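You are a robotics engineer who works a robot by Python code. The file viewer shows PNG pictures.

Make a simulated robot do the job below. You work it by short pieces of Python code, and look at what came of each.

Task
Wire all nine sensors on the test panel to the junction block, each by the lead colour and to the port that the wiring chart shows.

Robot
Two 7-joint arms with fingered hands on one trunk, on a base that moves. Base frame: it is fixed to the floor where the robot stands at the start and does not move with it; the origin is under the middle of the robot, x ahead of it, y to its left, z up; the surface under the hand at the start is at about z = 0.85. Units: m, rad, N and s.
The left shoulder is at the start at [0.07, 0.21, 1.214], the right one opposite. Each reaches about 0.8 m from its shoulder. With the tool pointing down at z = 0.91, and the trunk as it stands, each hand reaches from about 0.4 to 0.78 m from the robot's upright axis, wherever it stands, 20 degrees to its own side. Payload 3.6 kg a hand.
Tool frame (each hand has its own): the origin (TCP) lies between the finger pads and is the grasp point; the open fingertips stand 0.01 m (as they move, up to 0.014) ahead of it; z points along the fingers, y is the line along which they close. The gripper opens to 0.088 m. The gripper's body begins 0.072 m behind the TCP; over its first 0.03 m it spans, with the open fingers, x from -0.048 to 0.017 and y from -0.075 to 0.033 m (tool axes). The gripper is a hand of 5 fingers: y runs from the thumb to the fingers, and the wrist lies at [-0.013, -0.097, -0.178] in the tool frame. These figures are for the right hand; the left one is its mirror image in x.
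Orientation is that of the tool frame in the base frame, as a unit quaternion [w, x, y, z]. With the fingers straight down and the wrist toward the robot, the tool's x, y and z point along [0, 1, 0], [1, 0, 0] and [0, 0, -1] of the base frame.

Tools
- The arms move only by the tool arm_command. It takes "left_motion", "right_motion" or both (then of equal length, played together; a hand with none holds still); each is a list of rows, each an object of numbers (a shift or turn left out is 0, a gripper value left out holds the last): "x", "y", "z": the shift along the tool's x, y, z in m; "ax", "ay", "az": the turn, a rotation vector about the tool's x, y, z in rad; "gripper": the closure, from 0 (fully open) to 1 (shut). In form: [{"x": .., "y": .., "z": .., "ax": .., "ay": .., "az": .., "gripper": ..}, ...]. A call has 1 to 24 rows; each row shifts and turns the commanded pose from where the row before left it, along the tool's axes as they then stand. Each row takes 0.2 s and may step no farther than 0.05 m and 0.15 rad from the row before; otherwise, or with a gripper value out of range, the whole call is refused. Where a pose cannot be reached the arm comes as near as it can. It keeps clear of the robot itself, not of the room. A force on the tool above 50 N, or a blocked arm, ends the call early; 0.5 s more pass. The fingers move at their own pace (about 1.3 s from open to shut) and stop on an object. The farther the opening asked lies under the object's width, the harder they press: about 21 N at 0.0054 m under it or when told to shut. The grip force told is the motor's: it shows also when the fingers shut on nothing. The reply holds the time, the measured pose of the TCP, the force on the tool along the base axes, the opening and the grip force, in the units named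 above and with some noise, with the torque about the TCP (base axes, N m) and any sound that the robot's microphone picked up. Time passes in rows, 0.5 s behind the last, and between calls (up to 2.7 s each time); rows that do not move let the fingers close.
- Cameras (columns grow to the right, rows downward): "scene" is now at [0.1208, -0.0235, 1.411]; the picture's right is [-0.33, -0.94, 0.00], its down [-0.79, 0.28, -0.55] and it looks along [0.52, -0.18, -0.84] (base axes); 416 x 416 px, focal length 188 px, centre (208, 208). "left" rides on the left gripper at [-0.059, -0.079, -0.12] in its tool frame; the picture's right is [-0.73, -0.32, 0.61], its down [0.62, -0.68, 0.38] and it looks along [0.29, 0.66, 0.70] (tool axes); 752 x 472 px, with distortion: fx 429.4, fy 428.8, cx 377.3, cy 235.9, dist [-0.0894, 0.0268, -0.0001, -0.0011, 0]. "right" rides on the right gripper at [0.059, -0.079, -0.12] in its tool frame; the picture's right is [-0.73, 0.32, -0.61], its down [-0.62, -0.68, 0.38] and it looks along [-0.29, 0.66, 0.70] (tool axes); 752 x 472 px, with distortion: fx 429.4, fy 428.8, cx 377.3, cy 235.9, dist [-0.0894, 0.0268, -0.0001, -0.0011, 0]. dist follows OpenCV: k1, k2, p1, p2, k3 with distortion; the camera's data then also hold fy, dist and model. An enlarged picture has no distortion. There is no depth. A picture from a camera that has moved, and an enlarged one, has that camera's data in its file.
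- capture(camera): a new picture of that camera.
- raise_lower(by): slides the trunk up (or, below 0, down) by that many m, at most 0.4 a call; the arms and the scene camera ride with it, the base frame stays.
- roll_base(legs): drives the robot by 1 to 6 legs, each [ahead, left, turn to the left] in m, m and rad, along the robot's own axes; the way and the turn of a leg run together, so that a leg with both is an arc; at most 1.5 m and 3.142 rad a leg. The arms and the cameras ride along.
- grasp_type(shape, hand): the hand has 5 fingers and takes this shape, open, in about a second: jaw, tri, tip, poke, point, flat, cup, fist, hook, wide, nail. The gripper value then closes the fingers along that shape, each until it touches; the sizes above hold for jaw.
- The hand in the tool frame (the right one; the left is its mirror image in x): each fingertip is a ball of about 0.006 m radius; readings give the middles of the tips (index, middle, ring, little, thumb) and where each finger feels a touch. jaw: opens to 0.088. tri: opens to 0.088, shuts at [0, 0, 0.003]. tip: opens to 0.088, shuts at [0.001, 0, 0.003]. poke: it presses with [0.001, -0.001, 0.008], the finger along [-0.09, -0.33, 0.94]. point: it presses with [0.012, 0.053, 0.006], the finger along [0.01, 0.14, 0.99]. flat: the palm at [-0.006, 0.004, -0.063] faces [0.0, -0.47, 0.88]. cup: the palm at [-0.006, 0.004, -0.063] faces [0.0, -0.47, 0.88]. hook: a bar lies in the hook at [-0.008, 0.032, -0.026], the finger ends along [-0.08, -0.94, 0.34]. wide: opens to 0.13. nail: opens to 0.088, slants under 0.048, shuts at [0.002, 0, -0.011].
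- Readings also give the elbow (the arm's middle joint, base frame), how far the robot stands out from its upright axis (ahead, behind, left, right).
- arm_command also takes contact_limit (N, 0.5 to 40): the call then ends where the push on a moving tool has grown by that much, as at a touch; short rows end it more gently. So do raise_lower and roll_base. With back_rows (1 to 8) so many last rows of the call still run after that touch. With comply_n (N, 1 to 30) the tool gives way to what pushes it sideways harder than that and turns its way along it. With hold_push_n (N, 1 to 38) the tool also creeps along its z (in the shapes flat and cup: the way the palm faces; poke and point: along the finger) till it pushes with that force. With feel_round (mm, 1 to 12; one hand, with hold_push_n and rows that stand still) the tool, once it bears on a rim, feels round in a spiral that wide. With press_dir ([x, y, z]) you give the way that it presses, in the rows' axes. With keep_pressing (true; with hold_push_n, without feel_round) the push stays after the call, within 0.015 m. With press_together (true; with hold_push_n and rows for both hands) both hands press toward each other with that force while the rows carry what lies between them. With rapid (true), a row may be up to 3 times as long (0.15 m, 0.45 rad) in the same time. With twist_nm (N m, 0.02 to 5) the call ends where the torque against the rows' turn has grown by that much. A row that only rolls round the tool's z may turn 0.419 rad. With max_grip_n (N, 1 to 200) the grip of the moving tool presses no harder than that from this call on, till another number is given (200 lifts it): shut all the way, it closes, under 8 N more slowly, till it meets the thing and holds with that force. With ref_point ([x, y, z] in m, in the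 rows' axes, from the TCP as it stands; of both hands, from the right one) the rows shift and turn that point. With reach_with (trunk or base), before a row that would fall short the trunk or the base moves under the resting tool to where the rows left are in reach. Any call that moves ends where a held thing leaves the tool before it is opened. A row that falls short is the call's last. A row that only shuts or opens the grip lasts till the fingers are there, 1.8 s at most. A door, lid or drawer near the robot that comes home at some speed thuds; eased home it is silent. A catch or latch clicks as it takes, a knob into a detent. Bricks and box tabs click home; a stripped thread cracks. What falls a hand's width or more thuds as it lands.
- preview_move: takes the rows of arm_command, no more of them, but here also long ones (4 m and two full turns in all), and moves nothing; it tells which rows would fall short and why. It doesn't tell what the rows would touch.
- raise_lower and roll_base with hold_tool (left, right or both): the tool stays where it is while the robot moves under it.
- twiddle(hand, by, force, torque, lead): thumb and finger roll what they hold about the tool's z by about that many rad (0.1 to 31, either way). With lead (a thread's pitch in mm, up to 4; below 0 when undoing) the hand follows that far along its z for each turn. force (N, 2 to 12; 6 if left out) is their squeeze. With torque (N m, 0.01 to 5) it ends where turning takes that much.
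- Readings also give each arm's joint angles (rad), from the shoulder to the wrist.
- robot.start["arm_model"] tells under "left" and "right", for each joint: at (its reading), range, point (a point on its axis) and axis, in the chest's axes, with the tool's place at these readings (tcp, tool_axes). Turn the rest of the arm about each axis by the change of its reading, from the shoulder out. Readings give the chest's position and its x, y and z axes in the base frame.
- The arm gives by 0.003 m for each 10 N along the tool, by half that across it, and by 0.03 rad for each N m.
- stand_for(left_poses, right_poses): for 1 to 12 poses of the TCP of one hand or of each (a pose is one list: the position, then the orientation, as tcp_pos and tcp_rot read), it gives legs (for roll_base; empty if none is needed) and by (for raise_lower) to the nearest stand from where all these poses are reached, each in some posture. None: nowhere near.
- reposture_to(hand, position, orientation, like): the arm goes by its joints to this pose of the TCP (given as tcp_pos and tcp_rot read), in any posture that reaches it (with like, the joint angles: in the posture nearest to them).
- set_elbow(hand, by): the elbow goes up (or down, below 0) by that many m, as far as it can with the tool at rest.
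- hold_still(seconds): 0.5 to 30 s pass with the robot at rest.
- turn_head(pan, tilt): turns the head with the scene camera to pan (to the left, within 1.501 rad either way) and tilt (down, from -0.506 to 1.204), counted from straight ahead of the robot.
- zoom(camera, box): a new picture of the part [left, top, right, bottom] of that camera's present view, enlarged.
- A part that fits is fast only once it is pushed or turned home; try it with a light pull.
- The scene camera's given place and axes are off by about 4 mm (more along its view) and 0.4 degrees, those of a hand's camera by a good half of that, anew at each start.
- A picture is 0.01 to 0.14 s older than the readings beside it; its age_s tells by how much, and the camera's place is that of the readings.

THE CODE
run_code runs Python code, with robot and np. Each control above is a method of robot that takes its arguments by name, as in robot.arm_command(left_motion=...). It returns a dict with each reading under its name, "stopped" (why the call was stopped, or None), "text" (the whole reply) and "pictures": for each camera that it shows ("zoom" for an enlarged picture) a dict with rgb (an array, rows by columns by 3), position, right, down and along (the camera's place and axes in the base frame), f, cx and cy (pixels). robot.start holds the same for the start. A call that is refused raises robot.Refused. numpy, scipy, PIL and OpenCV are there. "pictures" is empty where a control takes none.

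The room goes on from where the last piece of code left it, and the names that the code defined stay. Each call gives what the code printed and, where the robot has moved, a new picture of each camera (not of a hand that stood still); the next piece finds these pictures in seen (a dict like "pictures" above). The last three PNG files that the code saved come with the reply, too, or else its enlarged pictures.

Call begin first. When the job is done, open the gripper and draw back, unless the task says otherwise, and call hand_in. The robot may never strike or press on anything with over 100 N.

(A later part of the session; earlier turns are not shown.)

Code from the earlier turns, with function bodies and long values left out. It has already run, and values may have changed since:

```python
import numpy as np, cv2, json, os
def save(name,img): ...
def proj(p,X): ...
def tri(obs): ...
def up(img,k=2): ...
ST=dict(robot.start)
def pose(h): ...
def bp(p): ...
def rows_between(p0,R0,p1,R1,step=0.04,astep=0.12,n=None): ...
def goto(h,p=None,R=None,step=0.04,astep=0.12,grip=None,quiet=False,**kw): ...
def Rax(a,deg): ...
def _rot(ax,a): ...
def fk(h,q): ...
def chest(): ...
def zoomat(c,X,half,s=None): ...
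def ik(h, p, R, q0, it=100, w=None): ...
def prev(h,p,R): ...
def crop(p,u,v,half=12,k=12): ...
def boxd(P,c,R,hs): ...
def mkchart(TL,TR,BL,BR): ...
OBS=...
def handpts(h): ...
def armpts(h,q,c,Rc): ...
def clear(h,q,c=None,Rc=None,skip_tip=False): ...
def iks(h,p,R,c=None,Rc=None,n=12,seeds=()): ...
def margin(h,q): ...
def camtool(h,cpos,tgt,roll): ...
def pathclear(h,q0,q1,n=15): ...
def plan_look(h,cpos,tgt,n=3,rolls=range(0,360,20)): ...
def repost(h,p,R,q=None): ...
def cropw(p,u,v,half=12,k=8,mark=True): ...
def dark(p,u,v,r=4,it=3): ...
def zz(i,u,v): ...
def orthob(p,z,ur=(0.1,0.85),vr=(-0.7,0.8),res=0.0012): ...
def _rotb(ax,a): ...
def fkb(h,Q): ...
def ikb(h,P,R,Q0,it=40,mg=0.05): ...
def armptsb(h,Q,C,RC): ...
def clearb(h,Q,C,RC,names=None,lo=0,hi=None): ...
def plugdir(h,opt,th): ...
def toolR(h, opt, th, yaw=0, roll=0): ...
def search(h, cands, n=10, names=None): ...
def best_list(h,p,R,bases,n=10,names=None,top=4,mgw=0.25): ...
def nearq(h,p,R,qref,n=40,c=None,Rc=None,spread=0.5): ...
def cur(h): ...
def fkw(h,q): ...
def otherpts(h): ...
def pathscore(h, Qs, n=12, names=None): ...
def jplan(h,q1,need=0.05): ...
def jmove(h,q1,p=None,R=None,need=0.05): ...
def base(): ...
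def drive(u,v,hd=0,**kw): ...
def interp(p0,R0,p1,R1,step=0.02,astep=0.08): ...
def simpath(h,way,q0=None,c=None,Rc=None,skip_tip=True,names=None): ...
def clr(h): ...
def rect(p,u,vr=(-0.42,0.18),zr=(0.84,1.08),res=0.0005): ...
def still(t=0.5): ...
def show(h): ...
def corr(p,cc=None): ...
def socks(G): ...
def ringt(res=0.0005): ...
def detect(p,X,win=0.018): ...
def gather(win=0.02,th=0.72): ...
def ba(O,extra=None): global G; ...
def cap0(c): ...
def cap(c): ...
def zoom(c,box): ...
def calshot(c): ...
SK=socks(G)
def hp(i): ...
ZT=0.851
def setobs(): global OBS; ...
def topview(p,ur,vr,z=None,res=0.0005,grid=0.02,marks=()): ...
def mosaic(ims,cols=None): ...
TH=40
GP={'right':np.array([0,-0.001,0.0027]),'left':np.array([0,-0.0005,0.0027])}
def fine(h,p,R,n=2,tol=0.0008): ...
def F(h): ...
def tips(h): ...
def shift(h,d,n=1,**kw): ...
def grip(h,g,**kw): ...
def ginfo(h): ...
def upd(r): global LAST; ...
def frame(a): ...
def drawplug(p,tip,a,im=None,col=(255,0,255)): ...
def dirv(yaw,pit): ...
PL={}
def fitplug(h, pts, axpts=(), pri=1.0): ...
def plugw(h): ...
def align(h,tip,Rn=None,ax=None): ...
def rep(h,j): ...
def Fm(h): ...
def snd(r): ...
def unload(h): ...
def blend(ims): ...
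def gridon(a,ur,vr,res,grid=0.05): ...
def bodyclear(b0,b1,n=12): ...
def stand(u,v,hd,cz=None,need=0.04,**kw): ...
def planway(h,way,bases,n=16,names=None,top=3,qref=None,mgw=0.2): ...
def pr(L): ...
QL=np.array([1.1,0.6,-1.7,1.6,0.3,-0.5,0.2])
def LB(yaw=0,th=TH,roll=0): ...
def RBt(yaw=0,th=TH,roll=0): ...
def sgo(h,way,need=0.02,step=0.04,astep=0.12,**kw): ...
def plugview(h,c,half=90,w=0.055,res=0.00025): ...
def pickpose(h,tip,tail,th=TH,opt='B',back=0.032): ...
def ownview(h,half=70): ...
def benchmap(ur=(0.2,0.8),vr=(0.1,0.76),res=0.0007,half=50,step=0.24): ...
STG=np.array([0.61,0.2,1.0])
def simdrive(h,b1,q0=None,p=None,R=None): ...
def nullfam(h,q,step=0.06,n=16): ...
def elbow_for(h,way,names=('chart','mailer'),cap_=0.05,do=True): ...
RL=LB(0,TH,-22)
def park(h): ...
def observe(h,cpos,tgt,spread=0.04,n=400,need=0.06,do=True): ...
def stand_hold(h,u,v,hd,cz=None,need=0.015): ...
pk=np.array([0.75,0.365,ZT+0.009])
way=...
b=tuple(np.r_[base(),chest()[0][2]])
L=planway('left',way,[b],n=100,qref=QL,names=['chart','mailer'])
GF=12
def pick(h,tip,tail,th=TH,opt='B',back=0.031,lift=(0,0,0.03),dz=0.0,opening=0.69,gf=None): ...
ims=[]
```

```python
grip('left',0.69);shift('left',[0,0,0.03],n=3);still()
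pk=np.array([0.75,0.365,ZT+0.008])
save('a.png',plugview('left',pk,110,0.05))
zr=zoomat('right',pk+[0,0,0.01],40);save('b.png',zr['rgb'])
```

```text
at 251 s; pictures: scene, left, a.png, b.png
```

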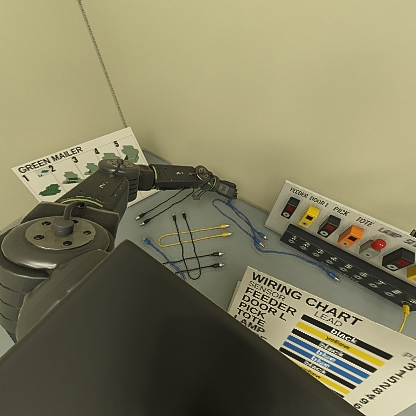

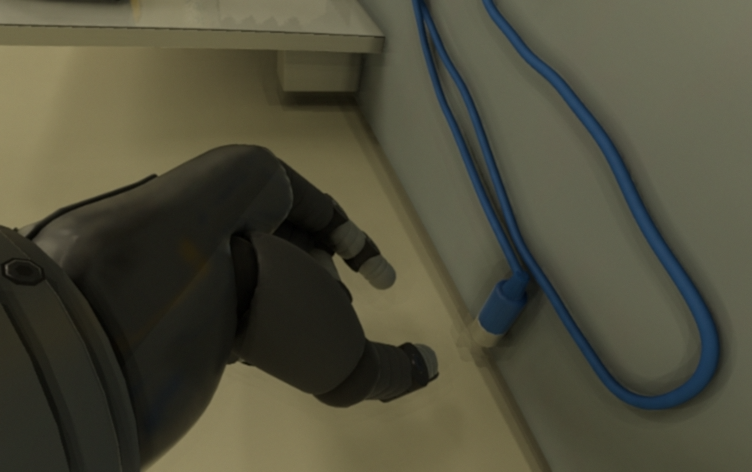

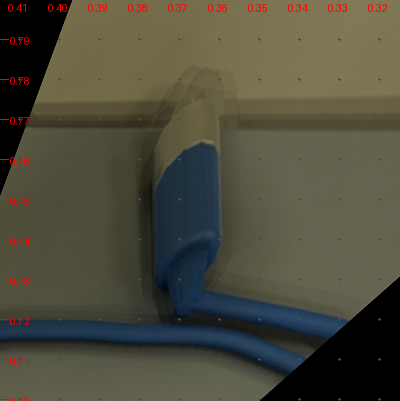

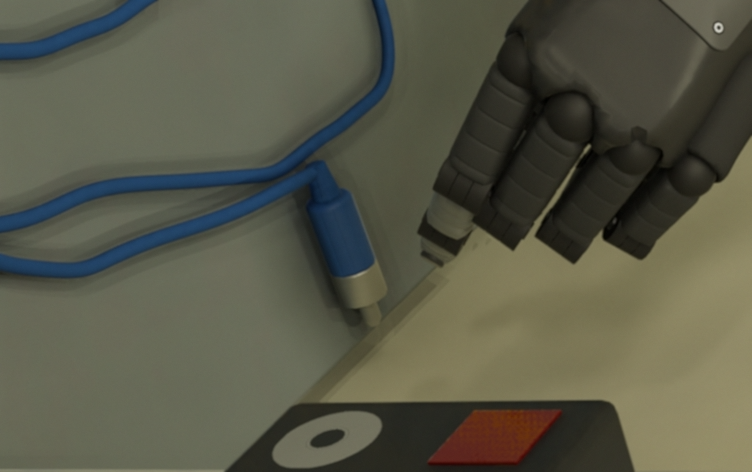

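```python
def tipsinfo(h):
    p,R=pose(h);T=LAST.get(h+'_touch');tz=tips(h)[[0,4]]
    tt=[None if (T is None or T[i] is None) else np.round(p+R@np.array(T[i]),4) for i in(0,4)]
    print('w %.4f gf %.1f'%(ST[h+'_width'],ST[h+'_gripper_force']),'idx',tz[0],'th',tz[1],'touch',tt,'F',np.round(Fm(h),1))
print(tri([(zr,321,165),(cap('left'),521,276)]))
p,R,yaw=pickpose('left',(0.775,0.368),(0.724,0.3685),back=0.031)
goto('left',p+[0,0,0.012],R);fine('left',p+[0,0,0.008],R,3,0.001)
r=shift('left',[0,0,-0.014],n=14,contact_limit=2.5);still();tipsinfo('left')
ims=[];ims2=[]
def snap2():
    ims.append(ownview('left',50)['rgb'][:,150:600]);ims2.append(zoomat('right',pk+[0,0,0.005],40)['rgb'][:,150:600])
snap2()
upd(robot.arm_command(left_motion=[{'gripper':1.0},{},{},{}],max_grip_n=6));tipsinfo('left');snap2()
shift('left',[0,0,0.003],n=3);still();tipsinfo('left');snap2()
shift('left',[0,0,0.006],n=3);still();tipsinfo('left');snap2()
save('a.png',np.vstack([mosaic(ims),mosaic(ims2)]))
```

```text
(array([0.7272, 0.3665, 0.8563]), [0.0003, 0.0003])
left at [0.7436 0.3663 0.8723] err 0.0021 0.007 F [0.2811 0.7287 0.    ] elbow [0.3889 0.4878 1.1732]
STOPPED: stopped in row 14 (left hand): the force on the tool changed by as much as was asked; the commanded pose now lies on the row's line, as far along as the tool got
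w 0.0282 gf 3.9 idx [0.7442 0.3519 0.8577] th [0.7443 0.3904 0.8581] touch [array([0.7464, 0.3496, 0.8509]), array([0.7472, 0.3914, 0.8508])] F [-0.3 -0.2  1.1]
w 0.0152 gf 3.5 idx [0.7437 0.3579 0.857 ] th [0.7448 0.382  0.8586] touch [array([0.7441, 0.3618, 0.8563]), array([0.7454, 0.3795, 0.8559])] F [-0.2 -0.1  1.5]
w 0.0140 gf 2.9 idx [0.7434 0.3589 0.8592] th [0.7441 0.3825 0.8602] touch [array([0.7445, 0.364 , 0.859 ]), array([0.744 , 0.3772, 0.8607])] F [ 0.1 -0.2 -0.1]
w 0.0140 gf 3.0 idx [0.7444 0.3573 0.8646] th [0.7451 0.3809 0.8656] touch [array([0.7443, 0.3625, 0.8636]), array([0.7448, 0.3752, 0.8653])] F [-0.2 -0.1 -0.1]
at 262 s; pictures: scene, left, a.png
```

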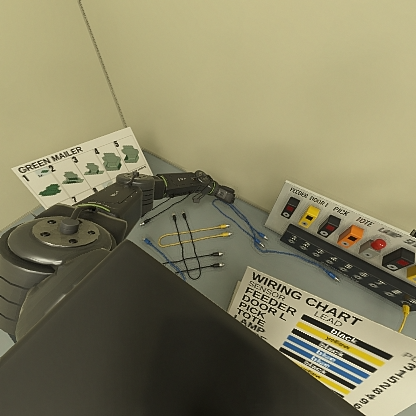

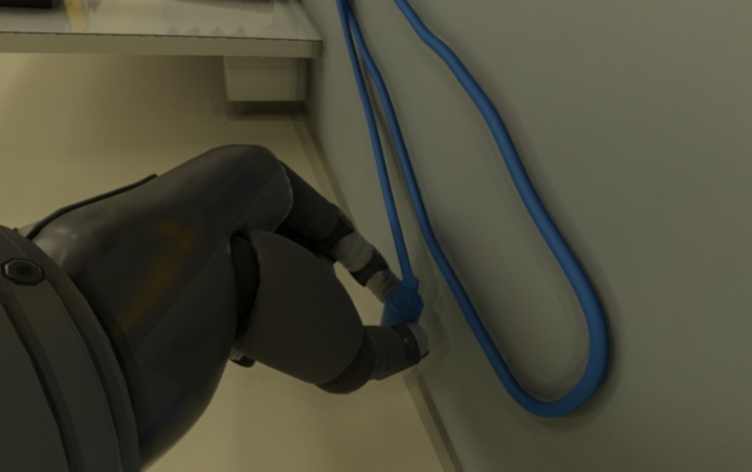

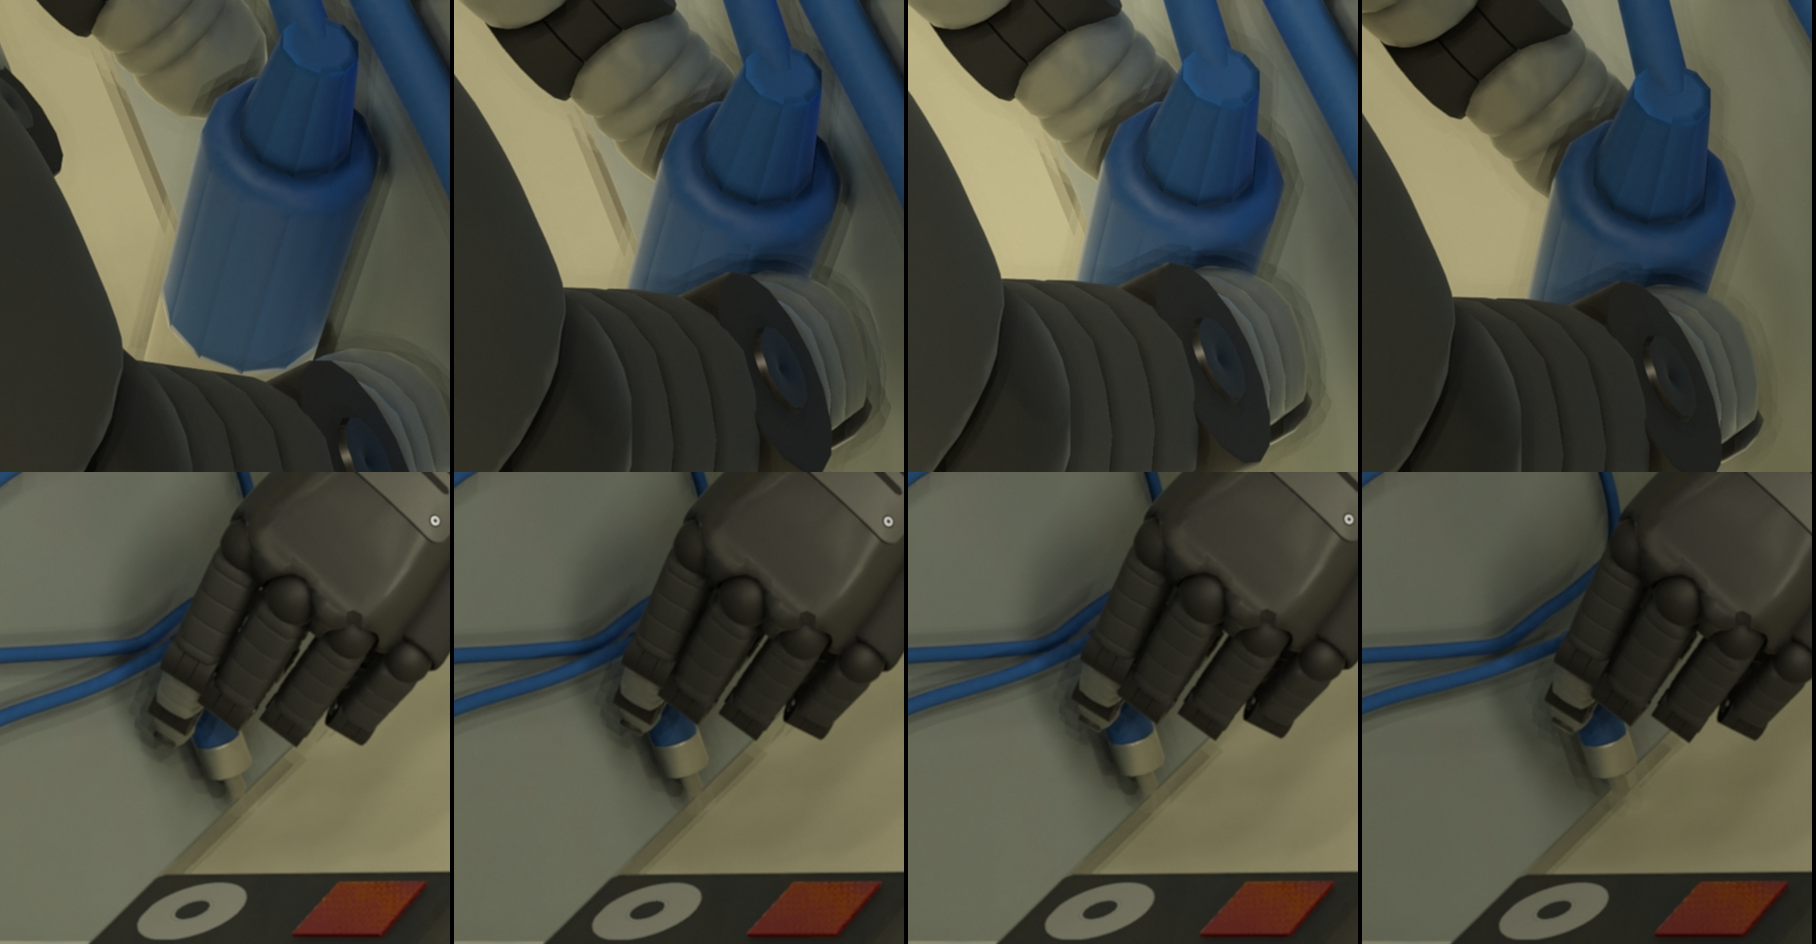

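```python
shift('left',[-0.012,0,0.004],n=4);still();tipsinfo('left')
BOXH={'left':[345,255,470,355],'right':[282,255,407,355]}
def own(h): return zoom(h,BOXH[h])
ims=[own('left')['rgb'][:,150:600]]
for g in(7,9,11):
    upd(robot.arm_command(left_motion=[{'gripper':1.0},{},{},{}],max_grip_n=g));tipsinfo('left');still(5);tipsinfo('left');ims.append(own('left')['rgb'][:,150:600])
    if ST['left_width']<0.009: break
save('a.png',mosaic(ims))
```

```text
w 0.0140 gf 3.1 idx [0.7319 0.3575 0.8683] th [0.7326 0.3811 0.8693] touch [array([0.732 , 0.3631, 0.8684]), array([0.7322, 0.3758, 0.8685])] F [-0.1  0.2 -0.2]
w 0.0140 gf 3.1 idx [0.7319 0.3575 0.8683] th [0.7326 0.3811 0.8693] touch [array([0.7314, 0.3633, 0.868 ]), array([0.7323, 0.3754, 0.8692])] F [-0.2  0.1  0.1]
w 0.0140 gf 2.7 idx [0.7319 0.3575 0.8683] th [0.7326 0.3811 0.8693] touch [array([0.7324, 0.3633, 0.8681]), array([0.7321, 0.3755, 0.8694])] F [-0.   0.  -0.3]
w 0.0118 gf 3.9 idx [0.7319 0.3575 0.8683] th [0.7315 0.3807 0.8688] touch [array([0.7325, 0.3631, 0.8675]), array([0.7327, 0.3757, 0.8689])] F [-0.1  0.2 -0.1]
w 0.0121 gf 4.0 idx [0.7328 0.3586 0.8686] th [0.7331 0.3811 0.87  ] touch [array([0.7321, 0.363 , 0.868 ]), array([0.7321, 0.3764, 0.8693])] F [ 0.  -0.2 -0.2]
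w 0.0118 gf 4.9 idx [0.7328 0.3586 0.8686] th [0.7329 0.3809 0.8702] touch [array([0.7336, 0.3627, 0.8681]), array([0.7329, 0.3761, 0.8697])] F [ 0.1 -0.1 -0.2]
w 0.0118 gf 4.7 idx [0.7328 0.3586 0.8686] th [0.7322 0.3807 0.8698] touch [array([0.733 , 0.3632, 0.8677]), array([0.7324, 0.3755, 0.8695])] F [-0.  0. -0.]
at 282 s; pictures: scene, left, a.png
```

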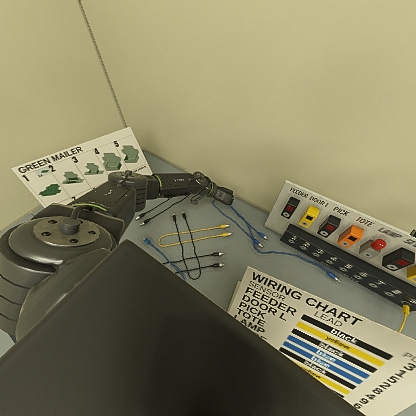

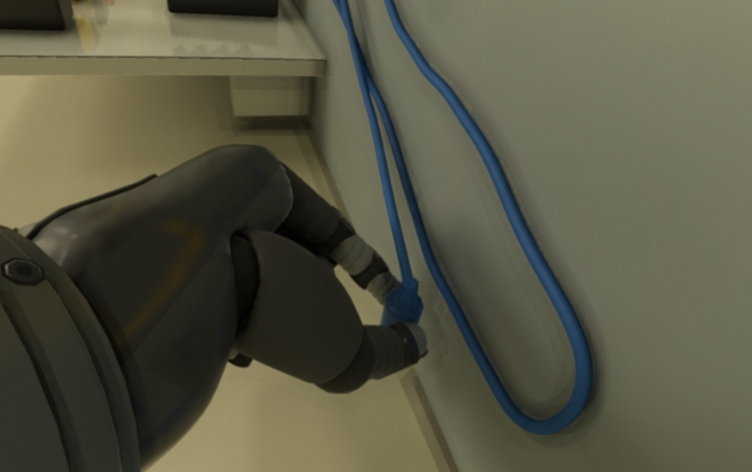

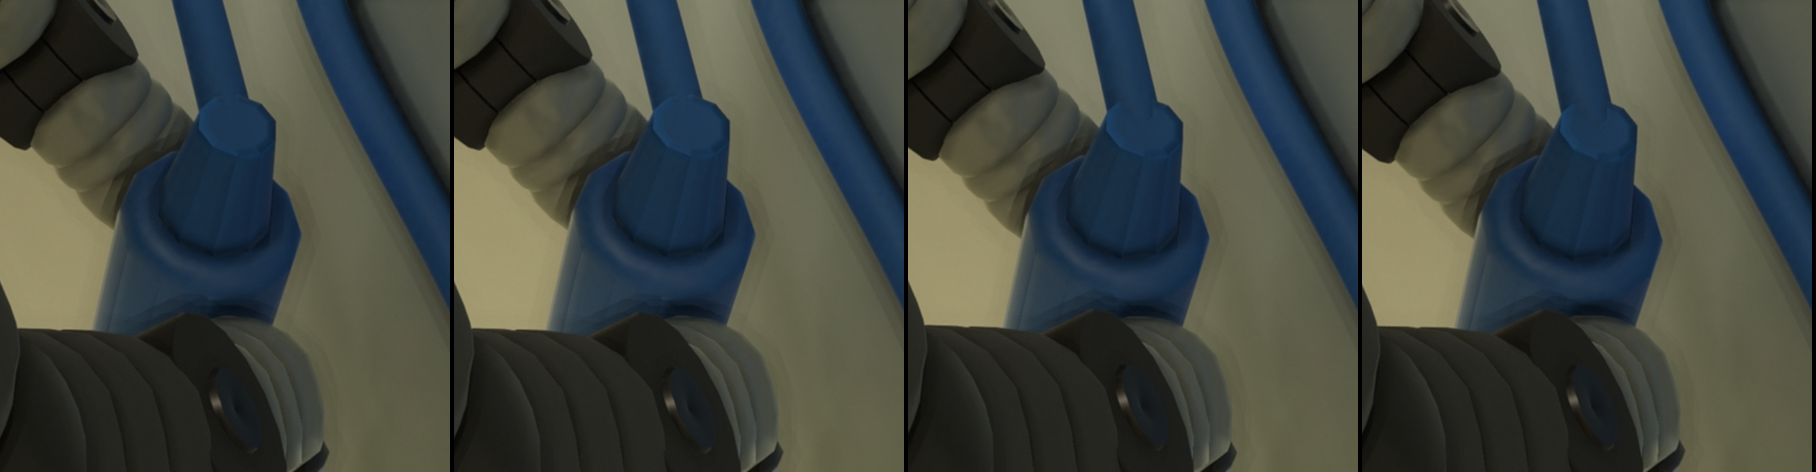

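```python
PL['left']=(GP['left']+plugdir('left','B',TH)*0.031,plugdir('left','B',TH))
way=[([0.70,0.37,0.94],LB(0)),([0.58,0.42,1.08],LB(15)),([0.48,0.55,1.17],LB(30))]
print(simpath('left',way))
sgo('left',way,step=0.02);still();tipsinfo('left')
save('b.png',benchmap((0.35,0.8),(-0.15,0.6)));save('a.png',own('left')['rgb'][:,150:600])
```

```text
{'err': np.float64(0.0002), 'mg': 0.23, 'cl': {'wall': 0.044}, 'q': array([ 1.8673,  2.1842, -1.8281,  2.2711, -1.4359,  0.7908,  1.8474]), 'mincl': 0.044}
left at [0.7015 0.3709 0.9404] err 0.0018 0.005 F [-0.2135 -0.2333  0.7   ] elbow [0.3578 0.556  1.2302]
left at [0.5781 0.4211 1.0795] err 0.0023 0.005 F [-0.2135 -0.2333 -1.1   ] elbow [0.2123 0.6222 1.3251]
left at [0.4824 0.5505 1.1719] err 0.0031 0.007 F [ 0.1937  0.6801 -0.8   ] elbow [0.0504 0.5854 1.3148]
   q [ 1.695  2.161 -1.716  2.278 -1.379  0.705  1.843] clr {}
w 0.0111 gf 5.3 idx [0.4883 0.5431 1.1684] th [0.4775 0.5616 1.1707] touch [array([0.4862, 0.5458, 1.1687]), array([0.4803, 0.5581, 1.1699])] F [-0.3  0.1 -0.2]
at 289 s; pictures: scene, left, b.png, a.png
```

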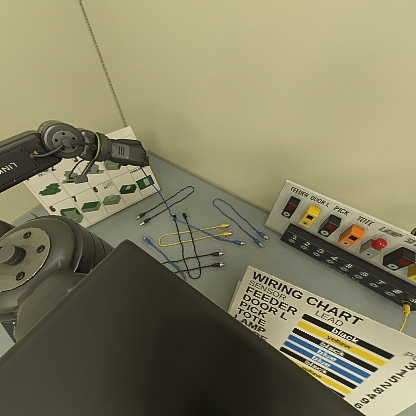

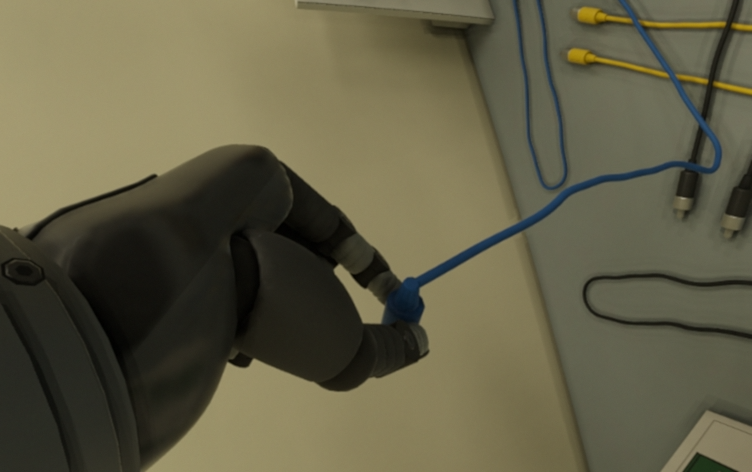

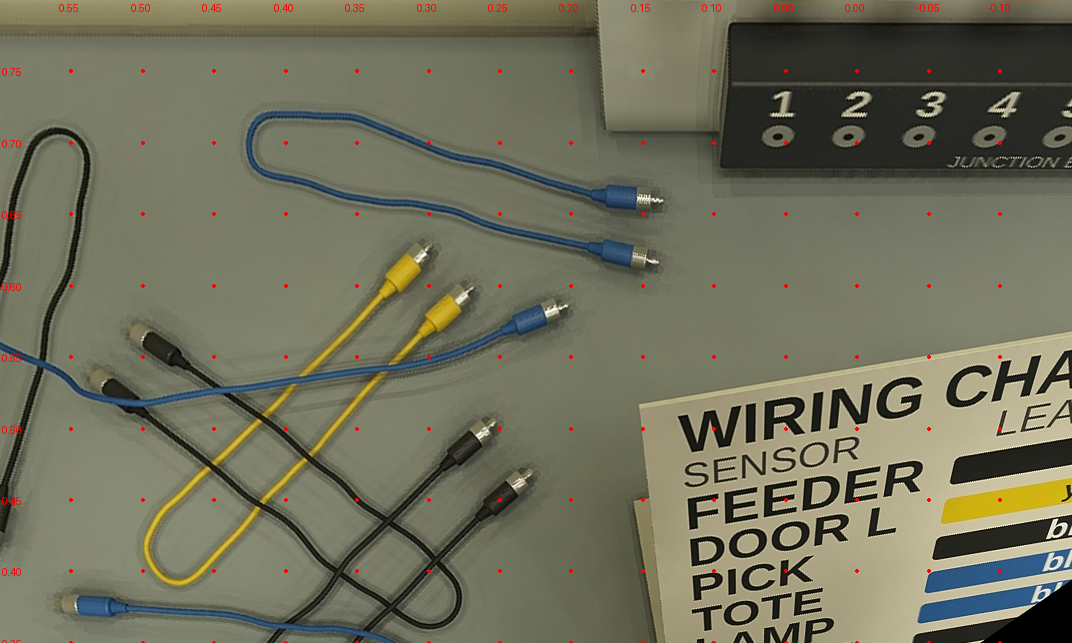

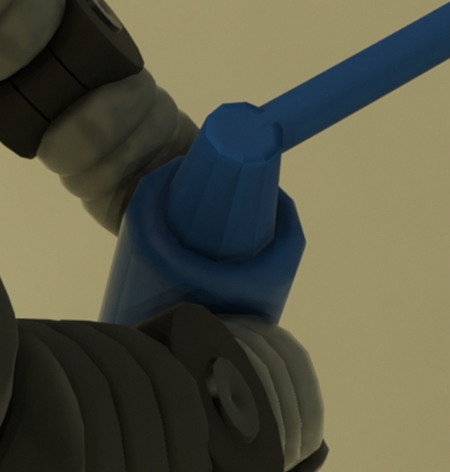

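```python
SB=(0.115,-0.04,-25,1.335)
def insway(j,R,ride):
    s=SK[j]
    return [(s-[0.021,0,-0.002],R),(s-[0.042,0,-0.002],R),(np.array([s[0]-0.042,s[1]+0.01,max(s[2]+0.03,0.96)]),R),ride]
def planride(h,way,b,n=80,names=('chart',),q6neg=True):
    L=planway(h,way,[b]*4,n=n//2,names=list(names),top=4,qref=QL,mgw=0.1)
    pr(L);L=[l for l in L if l['qe'][5]<-0.1 or not q6neg];return L[0]
def toolpath(h,q1,n=9):
    q0=cur(h);return np.array([fkw(h,q0+(q1-q0)*t)[0] for t in np.linspace(0,1,n)])
j=16;way=insway(j,RL,(np.array([0.62,-0.17,1.16]),LB(0,TH,-5)))
l=planride('left',way,SB);print(toolpath('left',l['qe']),jplan('left',l['qe']))
```

```text
(0.115, -0.04, -25, 1.335) [ 0.85  0.48 -1.62  1.39 -0.71 -0.49  1.19] -> [ 1.69  0.86 -1.85  2.24  0.54 -0.91  0.47] d 0.017 mg 0.27 jump 0.14
(0.115, -0.04, -25, 1.335) [ 0.91  0.47 -1.71  1.39 -0.73 -0.52  1.28] -> [ 1.78  0.84 -1.95  2.24  0.53 -0.88  0.54] d 0.017 mg 0.27 jump 0.14
(0.115, -0.04, -25, 1.335) [ 1.14  0.4  -2.09  1.39 -0.71 -0.68  1.59] -> [ 2.11  0.68 -2.34  2.24  0.4  -0.75  0.91] d 0.017 mg 0.22 jump 0.13
(0.115, -0.04, -25, 1.335) [ 1.33  0.25 -2.44  1.39 -0.63 -0.83  1.87] -> [ 2.27  0.52 -2.55  2.24  0.25 -0.67  1.23] d 0.017 mg 0.02 jump 0.13
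[[0.478  0.5492 1.172 ]
 [0.5338 0.482  1.2061]
 [0.5758 0.4233 1.2401]
 [0.6097 0.3748 1.2656]
 [0.6382 0.3339 1.2763]
 [0.6598 0.297  1.2684]
 [0.6701 0.2617 1.2429]
 [0.6641 0.229  1.2045]
 [0.6393 0.2025 1.1613]] ([array([ 1.6877,  0.8591, -1.8503,  2.2398,  0.5423, -0.9145,  0.4683])], np.float64(0.07889166193940955))
at 289 s; pictures: none, as the robot has not moved
```

```python
def insway(j,roll,ride,h='left'):
    s=SK[j];sg=1 if h=='left' else -1;R=toolR(h,'B',TH,0,roll);R2=toolR(h,'B',TH,-12*sg,roll*0.7)
    return [(s-[0.021,0,-0.002],R),(s-[0.041,0,-0.002],R),(np.array([s[0]-0.041,s[1]+0.015*sg,max(s[2]+0.03,0.96)]),R2),ride]
way=insway(j,-22,(np.array([0.625,-0.19,1.16]),LB(-12,TH,-5)))
l=planride('left',way,SB);print(toolpath('left',l['qe']))
jmove('left',l['qe']);tipsinfo('left') if 'left_mean force' in LAST else ginfo('left')
stand(*SB[:3],None);ginfo('left');print(pose('left')[0]);upd(robot.turn_head(pan=0.5,tilt=0.95))
rw=way[::-1];elbow_for('left',rw);print(simpath('left',rw))
```

```text
(0.115, -0.04, -25, 1.335) [ 0.95  0.47 -1.78  1.39 -0.73 -0.55  1.34] -> [ 2.12  0.68 -2.37  2.14  0.36 -0.47  0.81] d 0.034 mg 0.2 jump 0.14
(0.115, -0.04, -25, 1.335) [ 0.99  0.46 -1.85  1.39 -0.73 -0.58  1.39] -> [ 2.15  0.65 -2.41  2.14  0.31 -0.46  0.89] d 0.036 mg 0.16 jump 0.14
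(0.115, -0.04, -25, 1.335) [ 1.04  0.44 -1.93  1.39 -0.73 -0.61  1.46] -> [ 2.18  0.62 -2.45  2.14  0.24 -0.45  0.98] d 0.038 mg 0.11 jump 0.14
(0.115, -0.04, -25, 1.335) [ 1.31  0.27 -2.4   1.39 -0.65 -0.81  1.83] -> [ 2.25  0.55 -2.55  2.14  0.09 -0.43  1.21] d 0.036 mg 0.02 jump 0.16
[[0.478  0.5492 1.172 ]
 [0.5312 0.4746 1.1909]
 [0.5691 0.406  1.2125]
 [0.5968 0.3452 1.2298]
 [0.618  0.2923 1.2377]
 [0.6342 0.2476 1.2333]
 [0.6453 0.2128 1.2166]
 [0.6512 0.1913 1.1907]
 [0.6524 0.1865 1.1613]]
Traceback (most recent call last):
  File "code60", line 7, in <module>
    jmove('left',l['qe']);tipsinfo('left') if 'left_mean force' in LAST else ginfo('left')
    ~~~~~^^^^^^^^^^^^^^^^
  File "code18", line 36, in jmove
    r=repost(h,pp,RR,q)
  File "code9", line 70, in repost
    r=upd(robot.reposture_to(hand=h,position=[float(x) for x in tow(p)],orientation=R2q(RB@R),**kw))
          ~~~~~~~~~~~~~~~~~~^^^^^^^^^^^^^^^^^^^^^^^^^^^^^^^^^^^^^^^^^^^^^^^^^^^^^^^^^^^^^^^^^^^^^^^
Refused: it found no way there; nothing moved
at 289 s; pictures: scene
```

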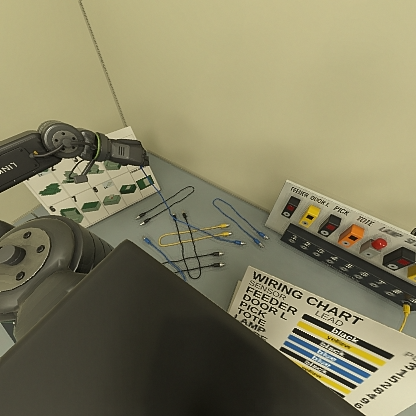

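```python
fam=nullfam('left',l['qe'])
for k,q in fam[::2]: print(k,q,fk('left',q)[2][3])
cands=sorted(fam,key=lambda f:abs(f[1][2]+1.75))
try:
    jmove('left',cands[0][1]);ginfo('left')
except robot.Refused as e: print('refused',e)
```

```text
-16 [ 1.1767  0.8599 -1.2559  2.1415  0.7774 -0.9009 -0.1612] [ 0.2746  0.4249 -0.0758]
-14 [ 1.3143  0.8812 -1.4159  2.1415  0.7667 -0.8344 -0.0718] [ 0.2783  0.4288 -0.05  ]
-12 [ 1.4525  0.8877 -1.5756  2.1415  0.7478 -0.7713  0.0208] [ 0.2815  0.43   -0.0248]
-10 [ 1.5884  0.8805 -1.7325  2.1414  0.7192 -0.7108  0.1202] [ 0.2843  0.4287 -0.    ]
-8 [ 1.7187  0.8601 -1.8841  2.1414  0.6788 -0.6527  0.2299] [0.2867 0.4249 0.0245]
-6 [ 1.8399  0.8275 -2.0268  2.1414  0.6237 -0.5976  0.3532] [0.2887 0.4186 0.0488]
-4 [ 1.948   0.7844 -2.1566  2.1415  0.5517 -0.5475  0.4919] [0.2903 0.41   0.0722]
-2 [ 2.0407  0.734  -2.2709  2.1415  0.4628 -0.5048  0.6449] [0.2914 0.3994 0.094 ]
0 [ 2.1178  0.6793 -2.3692  2.1416  0.3592 -0.4713  0.8091] [0.292  0.3874 0.1138]
2 [ 2.1817  0.6225 -2.4536  2.1416  0.2449 -0.4476  0.9806] [0.2923 0.3744 0.1315]
refused it found no way there; nothing moved
at 289 s; pictures: scene
```

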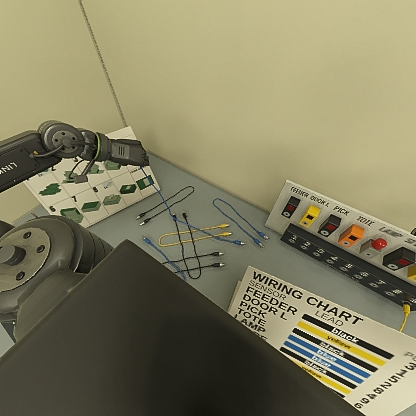

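```python
q1=cands[0][1];q0=cur('left')
W=[fkw('left',q0+(q1-q0)*t) for t in np.linspace(0,1,13)[1:]]
print(simpath('left',W))
def follow(h,W,step=0.03,astep=0.1,**kw):
    p0,R0=pose(h);rows=[]
    for p,R in W:
        p=np.array(p,float);rows+=rows_between(p0,R0,p,R,step,astep);p0,R0=p,R
    for i in range(0,len(rows),24):
        r=upd(robot.arm_command(**{h+'_motion':rows[i:i+24]},**kw))
        if r['stopped']: raise RuntimeError(r['stopped'])
    print(h,'at',pose(h)[0],'err %.4f'%np.linalg.norm(pose(h)[0]-p0));show(h)
s=simpath('left',W)
if s['q'][5]<0 and s['err']<0.003: follow('left',W);ginfo('left')
```

```text
{'err': np.float64(0.0013), 'mg': 0.07, 'cl': {}, 'q': array([ 2.2099,  0.5932, -2.4922,  2.1418,  0.1834, -0.4394,  1.0699]), 'mincl': 0.097}
left at [0.651  0.1851 1.1626] err 0.0024
   q [ 1.578  0.888 -1.723  2.169  0.7   -0.726  0.138] clr {}
w 0.0107 gf 5.3 idx [-0.0013, 0.0093, 0.0034] th [0.0002, -0.0116, 0.0022] [('left_touch', [[-0.0009, 0.0059, 0.0029], None, None, None, [-0.0007, -0.0089, 0.0022]])]
at 297 s; pictures: scene, left
```

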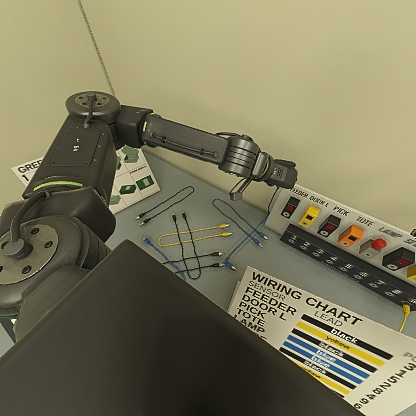

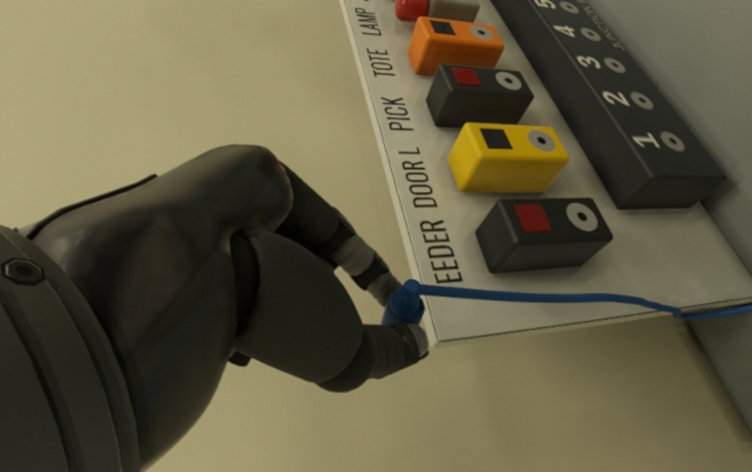

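```python
p,R=pose('left');sgo('left',[([0.585,0.17,1.18],R)],step=0.02)
stand(0.115,-0.04,0,None);ginfo('left');print(pose('left')[0])
upd(robot.turn_head(pan=0.2,tilt=0.95))
z=zoomat('scene',[0.62,0.15,0.95],60);z2=zoomat('right',[0.62,0.15,0.95],110);save('a.png',mosaic([z['rgb'],z2['rgb']]))
```

```text
left at [0.5855 0.1683 1.1793] err 0.0019 0.004 F [0.3685 0.7773 0.    ] elbow [0.4055 0.5393 1.3364]
   q [ 1.567  0.909 -1.665  2.409  0.632 -0.923  0.276] clr {}
base [ 0.1202 -0.0482  0.2229] chest [ 0.1227 -0.0424  1.3381]
stand [ 0.1202 -0.0482  0.2229] 1.3381 clear (0.092, 'chart')
w 0.0111 gf 4.3 idx [-0.0013, 0.0093, 0.0034] th [0.0001, -0.0131, 0.0017] [('left_touch', [[-0.0006, 0.0045, 0.0025], None, None, None, [-0.0001, -0.0084, 0.0025]])]
[0.578  0.0227 1.178 ]
at 302 s; pictures: scene, right, left, a.png
```

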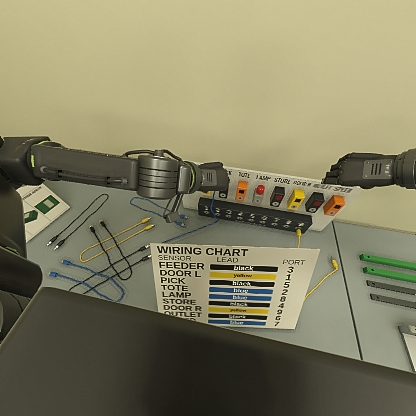

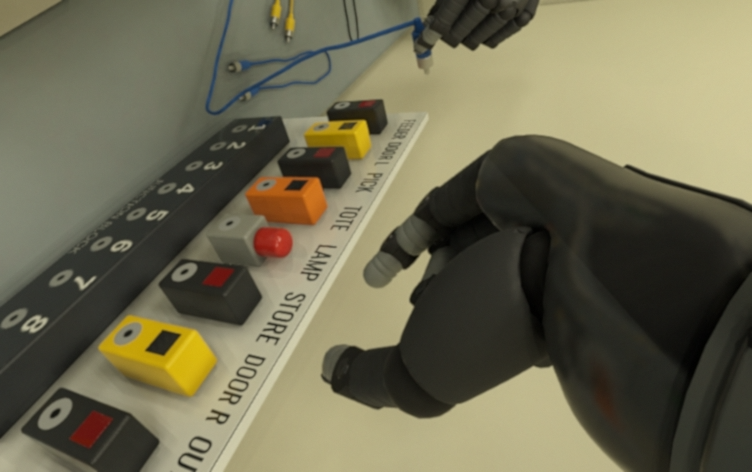

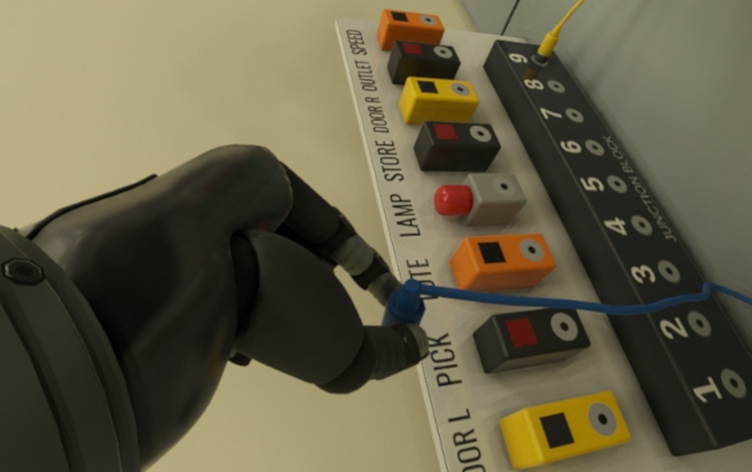

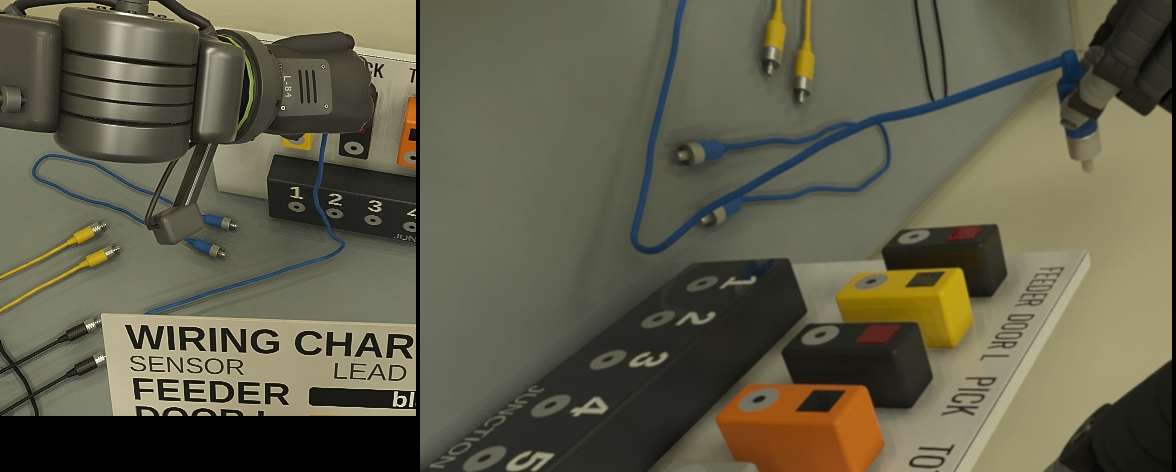

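```python
stand(0.1202,-0.0482,-25,None);print(pose('left')[0]);upd(robot.turn_head(pan=0.45,tilt=0.95))
rw=way[::-1]
def descend(h,rw,cap_=0.04):
    for i in range(len(rw)-1):
        d,ok=elbow_for(h,rw[i:],cap_=cap_)
        if d<0.015 or not ok: raise RuntimeError('descend %s %s'%(d,ok))
        sgo(h,[rw[i]],need=0.012,step=0.02,astep=0.08)
    still();tipsinfo(h)
def views(h,ho=None,half=40):
    global ZO,ZH
    o=ho or ('right' if h=='left' else 'left');tip,a=plugw(h)
    ZO=zoomat(o,tip-a*0.012,half);ZH=own(h)
    save('a.png',mosaic([ZO['rgb'],ZH['rgb']]));print('pred ZO tip',proj(ZO,tip-a*0.0025),'collar',proj(ZO,tip-a*0.015),'ZH exit',proj(ZH,tip-a*0.051)+[756,0],'base',proj(ZH,tip-a*0.041)+[756,0])
descend('left',rw);views('left')
```

```text
base [  0.1188  -0.0459 -24.8153] chest [ 0.1216 -0.0472  1.3388]
stand [  0.1188  -0.0459 -24.8153] 1.3388 clear (0.09, 'chart')
[ 0.5625 -0.1795  1.1791]
elbow: now d -0.044 mg 0.19 ok True; best dz 0.132 d 0.036 mg 0.19 ok True
   want [ 2.1926  0.7008 -2.3428  2.409   0.358  -0.681   0.8881] got [ 2.169  0.712 -2.325  2.409  0.367 -0.689  0.862]
left at [ 0.6254 -0.1909  1.1599] err 0.0010 0.002 F [-0.2629  0.8837 -0.1   ] elbow [0.5535 0.1983 1.4321]
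   q [ 2.044  0.747 -2.286  2.185  0.405 -0.529  0.688] clr {}
elbow: now d 0.025 mg 0.33 ok True; best dz 0.010 d 0.033 mg 0.28 ok True
   want [ 2.0852  0.719  -2.3373  2.185   0.3552 -0.5129  0.7687] got [ 2.066  0.733 -2.313  2.185  0.38  -0.52   0.73 ]
left at [ 0.6308 -0.2445  0.9582] err 0.0021 0.003 F [ 0.4179 -0.3396 -1.    ] elbow [0.5526 0.1595 1.2191]
   q [ 1.143  0.628 -1.881  1.689 -0.447 -0.44   1.019] clr {'chart': (0.056, 14), 'sens': (0.034, 24), 'block': (0.032, 17)}
elbow: now d 0.028 mg 0.76 ok True; best dz 0.026 d 0.040 mg 0.55 ok True
   want [ 1.2759  0.5812 -2.0682  1.689  -0.5577 -0.5004  1.2607] got [ 1.283  0.578 -2.077  1.691 -0.56  -0.504  1.271]
left at [ 0.6324 -0.2617  0.9079] err 0.0025 0.007 F [-0.3594  0.0289  0.8   ] elbow [0.5364 0.117  1.1841]
   q [ 1.037  0.457 -1.957  1.491 -0.696 -0.7    1.408] clr {'bench': (0.045, 17), 'chart': (0.04, 12), 'plate': (0.051, 31), 'sens': (0.051, 24), 'block': (0.033, 24)}
w 0.0060 gf 4.4 idx [ 0.6341 -0.2727  0.9091] th [ 0.6339 -0.2518  0.902 ] touch [array([ 0.6344, -0.2694,  0.9068]), array([ 0.6348, -0.2559,  0.9033])] F [ 0.1  0.2 -0.2]
pred ZO tip [412.0863 263.7672] collar [372.9613 231.3634] ZH exit [1111.5809  120.8861] base [1084.1218  208.2326]
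at 318 s; pictures: scene, right, left, a.png
```

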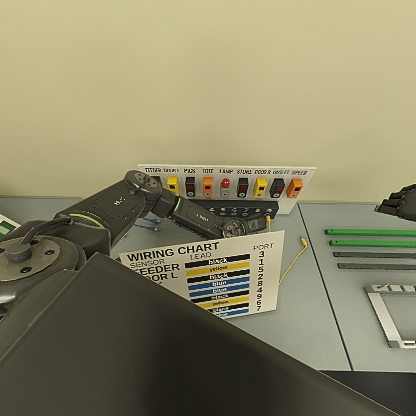

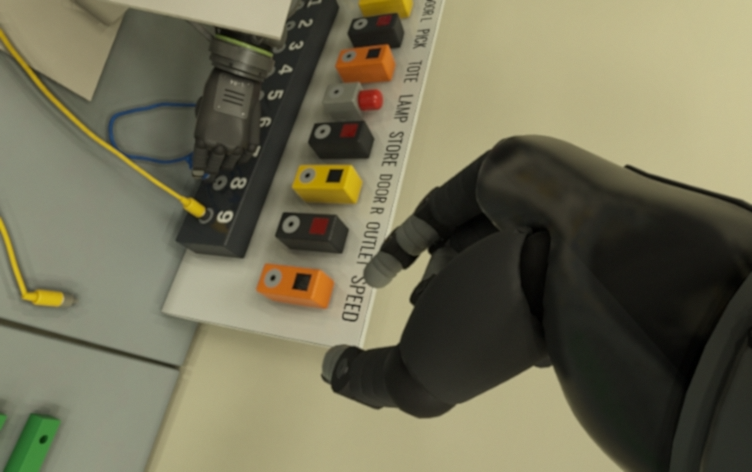

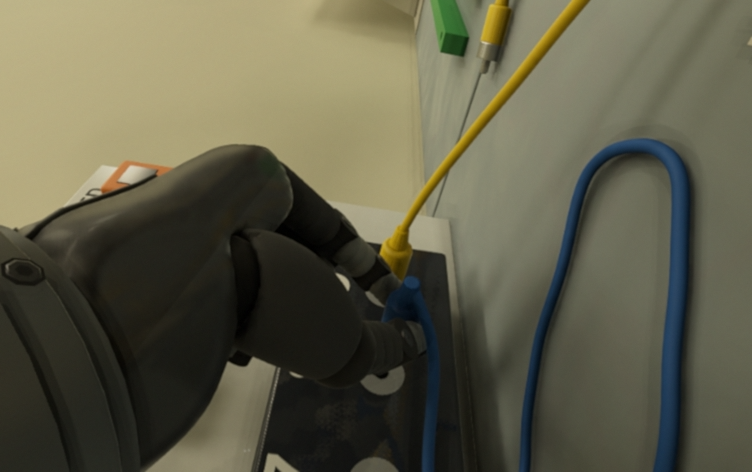

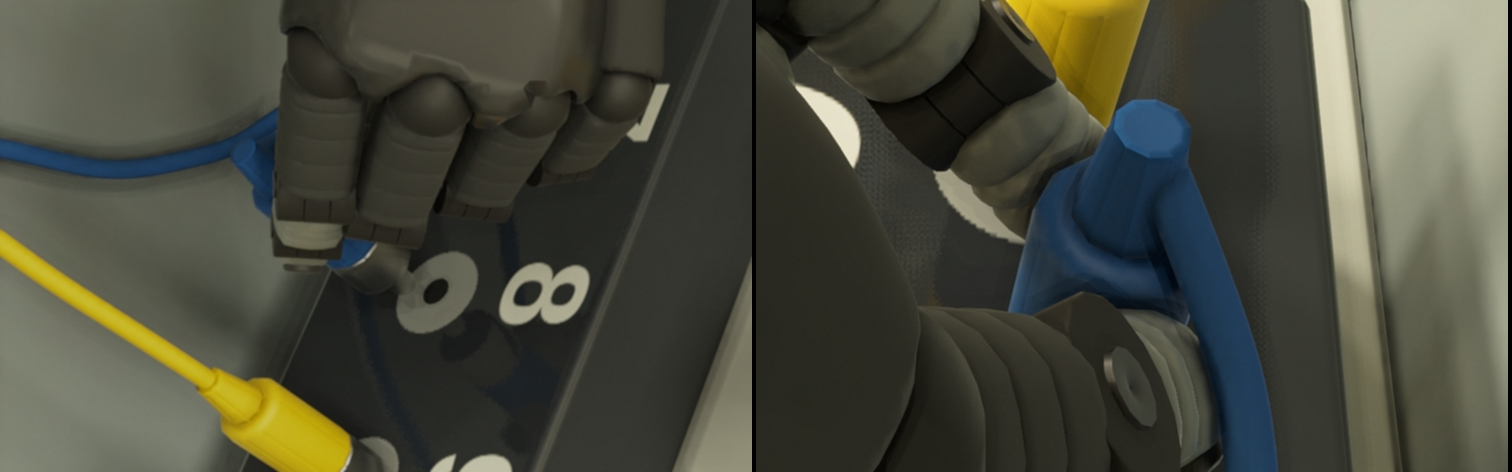

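```python
def fitshow(h,zo_pts,zh_pts,zo_ax=(),zh_ax=()):
    pts=[(ZO,u,v,s) for u,v,s in zo_pts]+[(ZH,u-756,v,s) for u,v,s in zh_pts]
    ax=[(ZO,u,v) for u,v in zo_ax]+[(ZH,u-756,v) for u,v in zh_ax]
    tip,a=fitplug(h,pts,ax)
    save('a.png',mosaic([drawplug(ZO,tip,a),drawplug(ZH,tip,a)]))
save('b.png',up(cv2.convertScaleAbs(ZO['rgb'][200:350,300:500],alpha=2.0),4))
fitshow('left',[(408,295,0.0025),(244,153,0.051)],[(1150,129,0.051),(1127,215,0.041)],[(375,268)])
```

```text
tip [ 0.6686 -0.2673  0.904 ] yaw -2.9 pitch 2.4 grip behind tip 0.0348 off [0.     0.0033 0.003 ] cost 6.2 tool (array([0.0241, 0.004 , 0.0278]), array([0.7756, 0.0684, 0.6275]))
at 318 s; pictures: b.png, a.png
```

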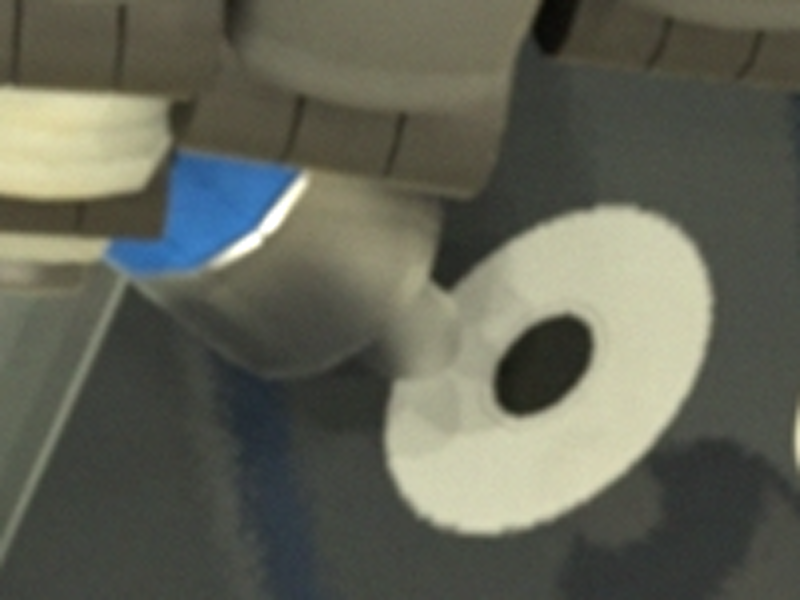

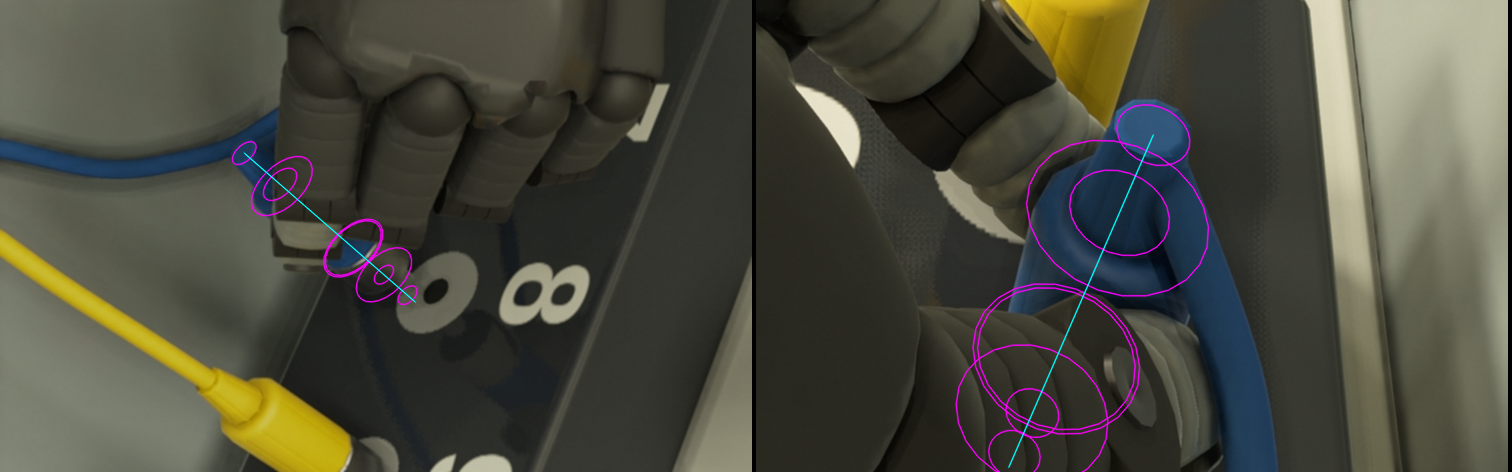

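```python
def anchor(Z,j,u,v):
    e=np.array([u,v])-proj(Z,SK[j]);print('anchor px',e,'mm',e/Z['f']*np.linalg.norm(SK[j]-Z['position'])*1000);Z['cx']+=e[0];Z['cy']+=e[1]
anchor(ZO,16,436,291)
fitshow('left',[(406,286,0.0025),(244,153,0.051)],[(1150,129,0.051),(1127,215,0.041)],[(372,264)])
```

```text
anchor px [-1.2893  8.5521] mm [-0.2983  1.9789]
tip [ 0.6674 -0.2641  0.9031] yaw -0.4 pitch 0.7 grip behind tip 0.0334 off [-0.      0.0016  0.0029] cost 4.9 tool (array([0.0234, 0.0007, 0.0268]), array([0.7703, 0.0175, 0.6375]))
at 318 s; pictures: a.png
```

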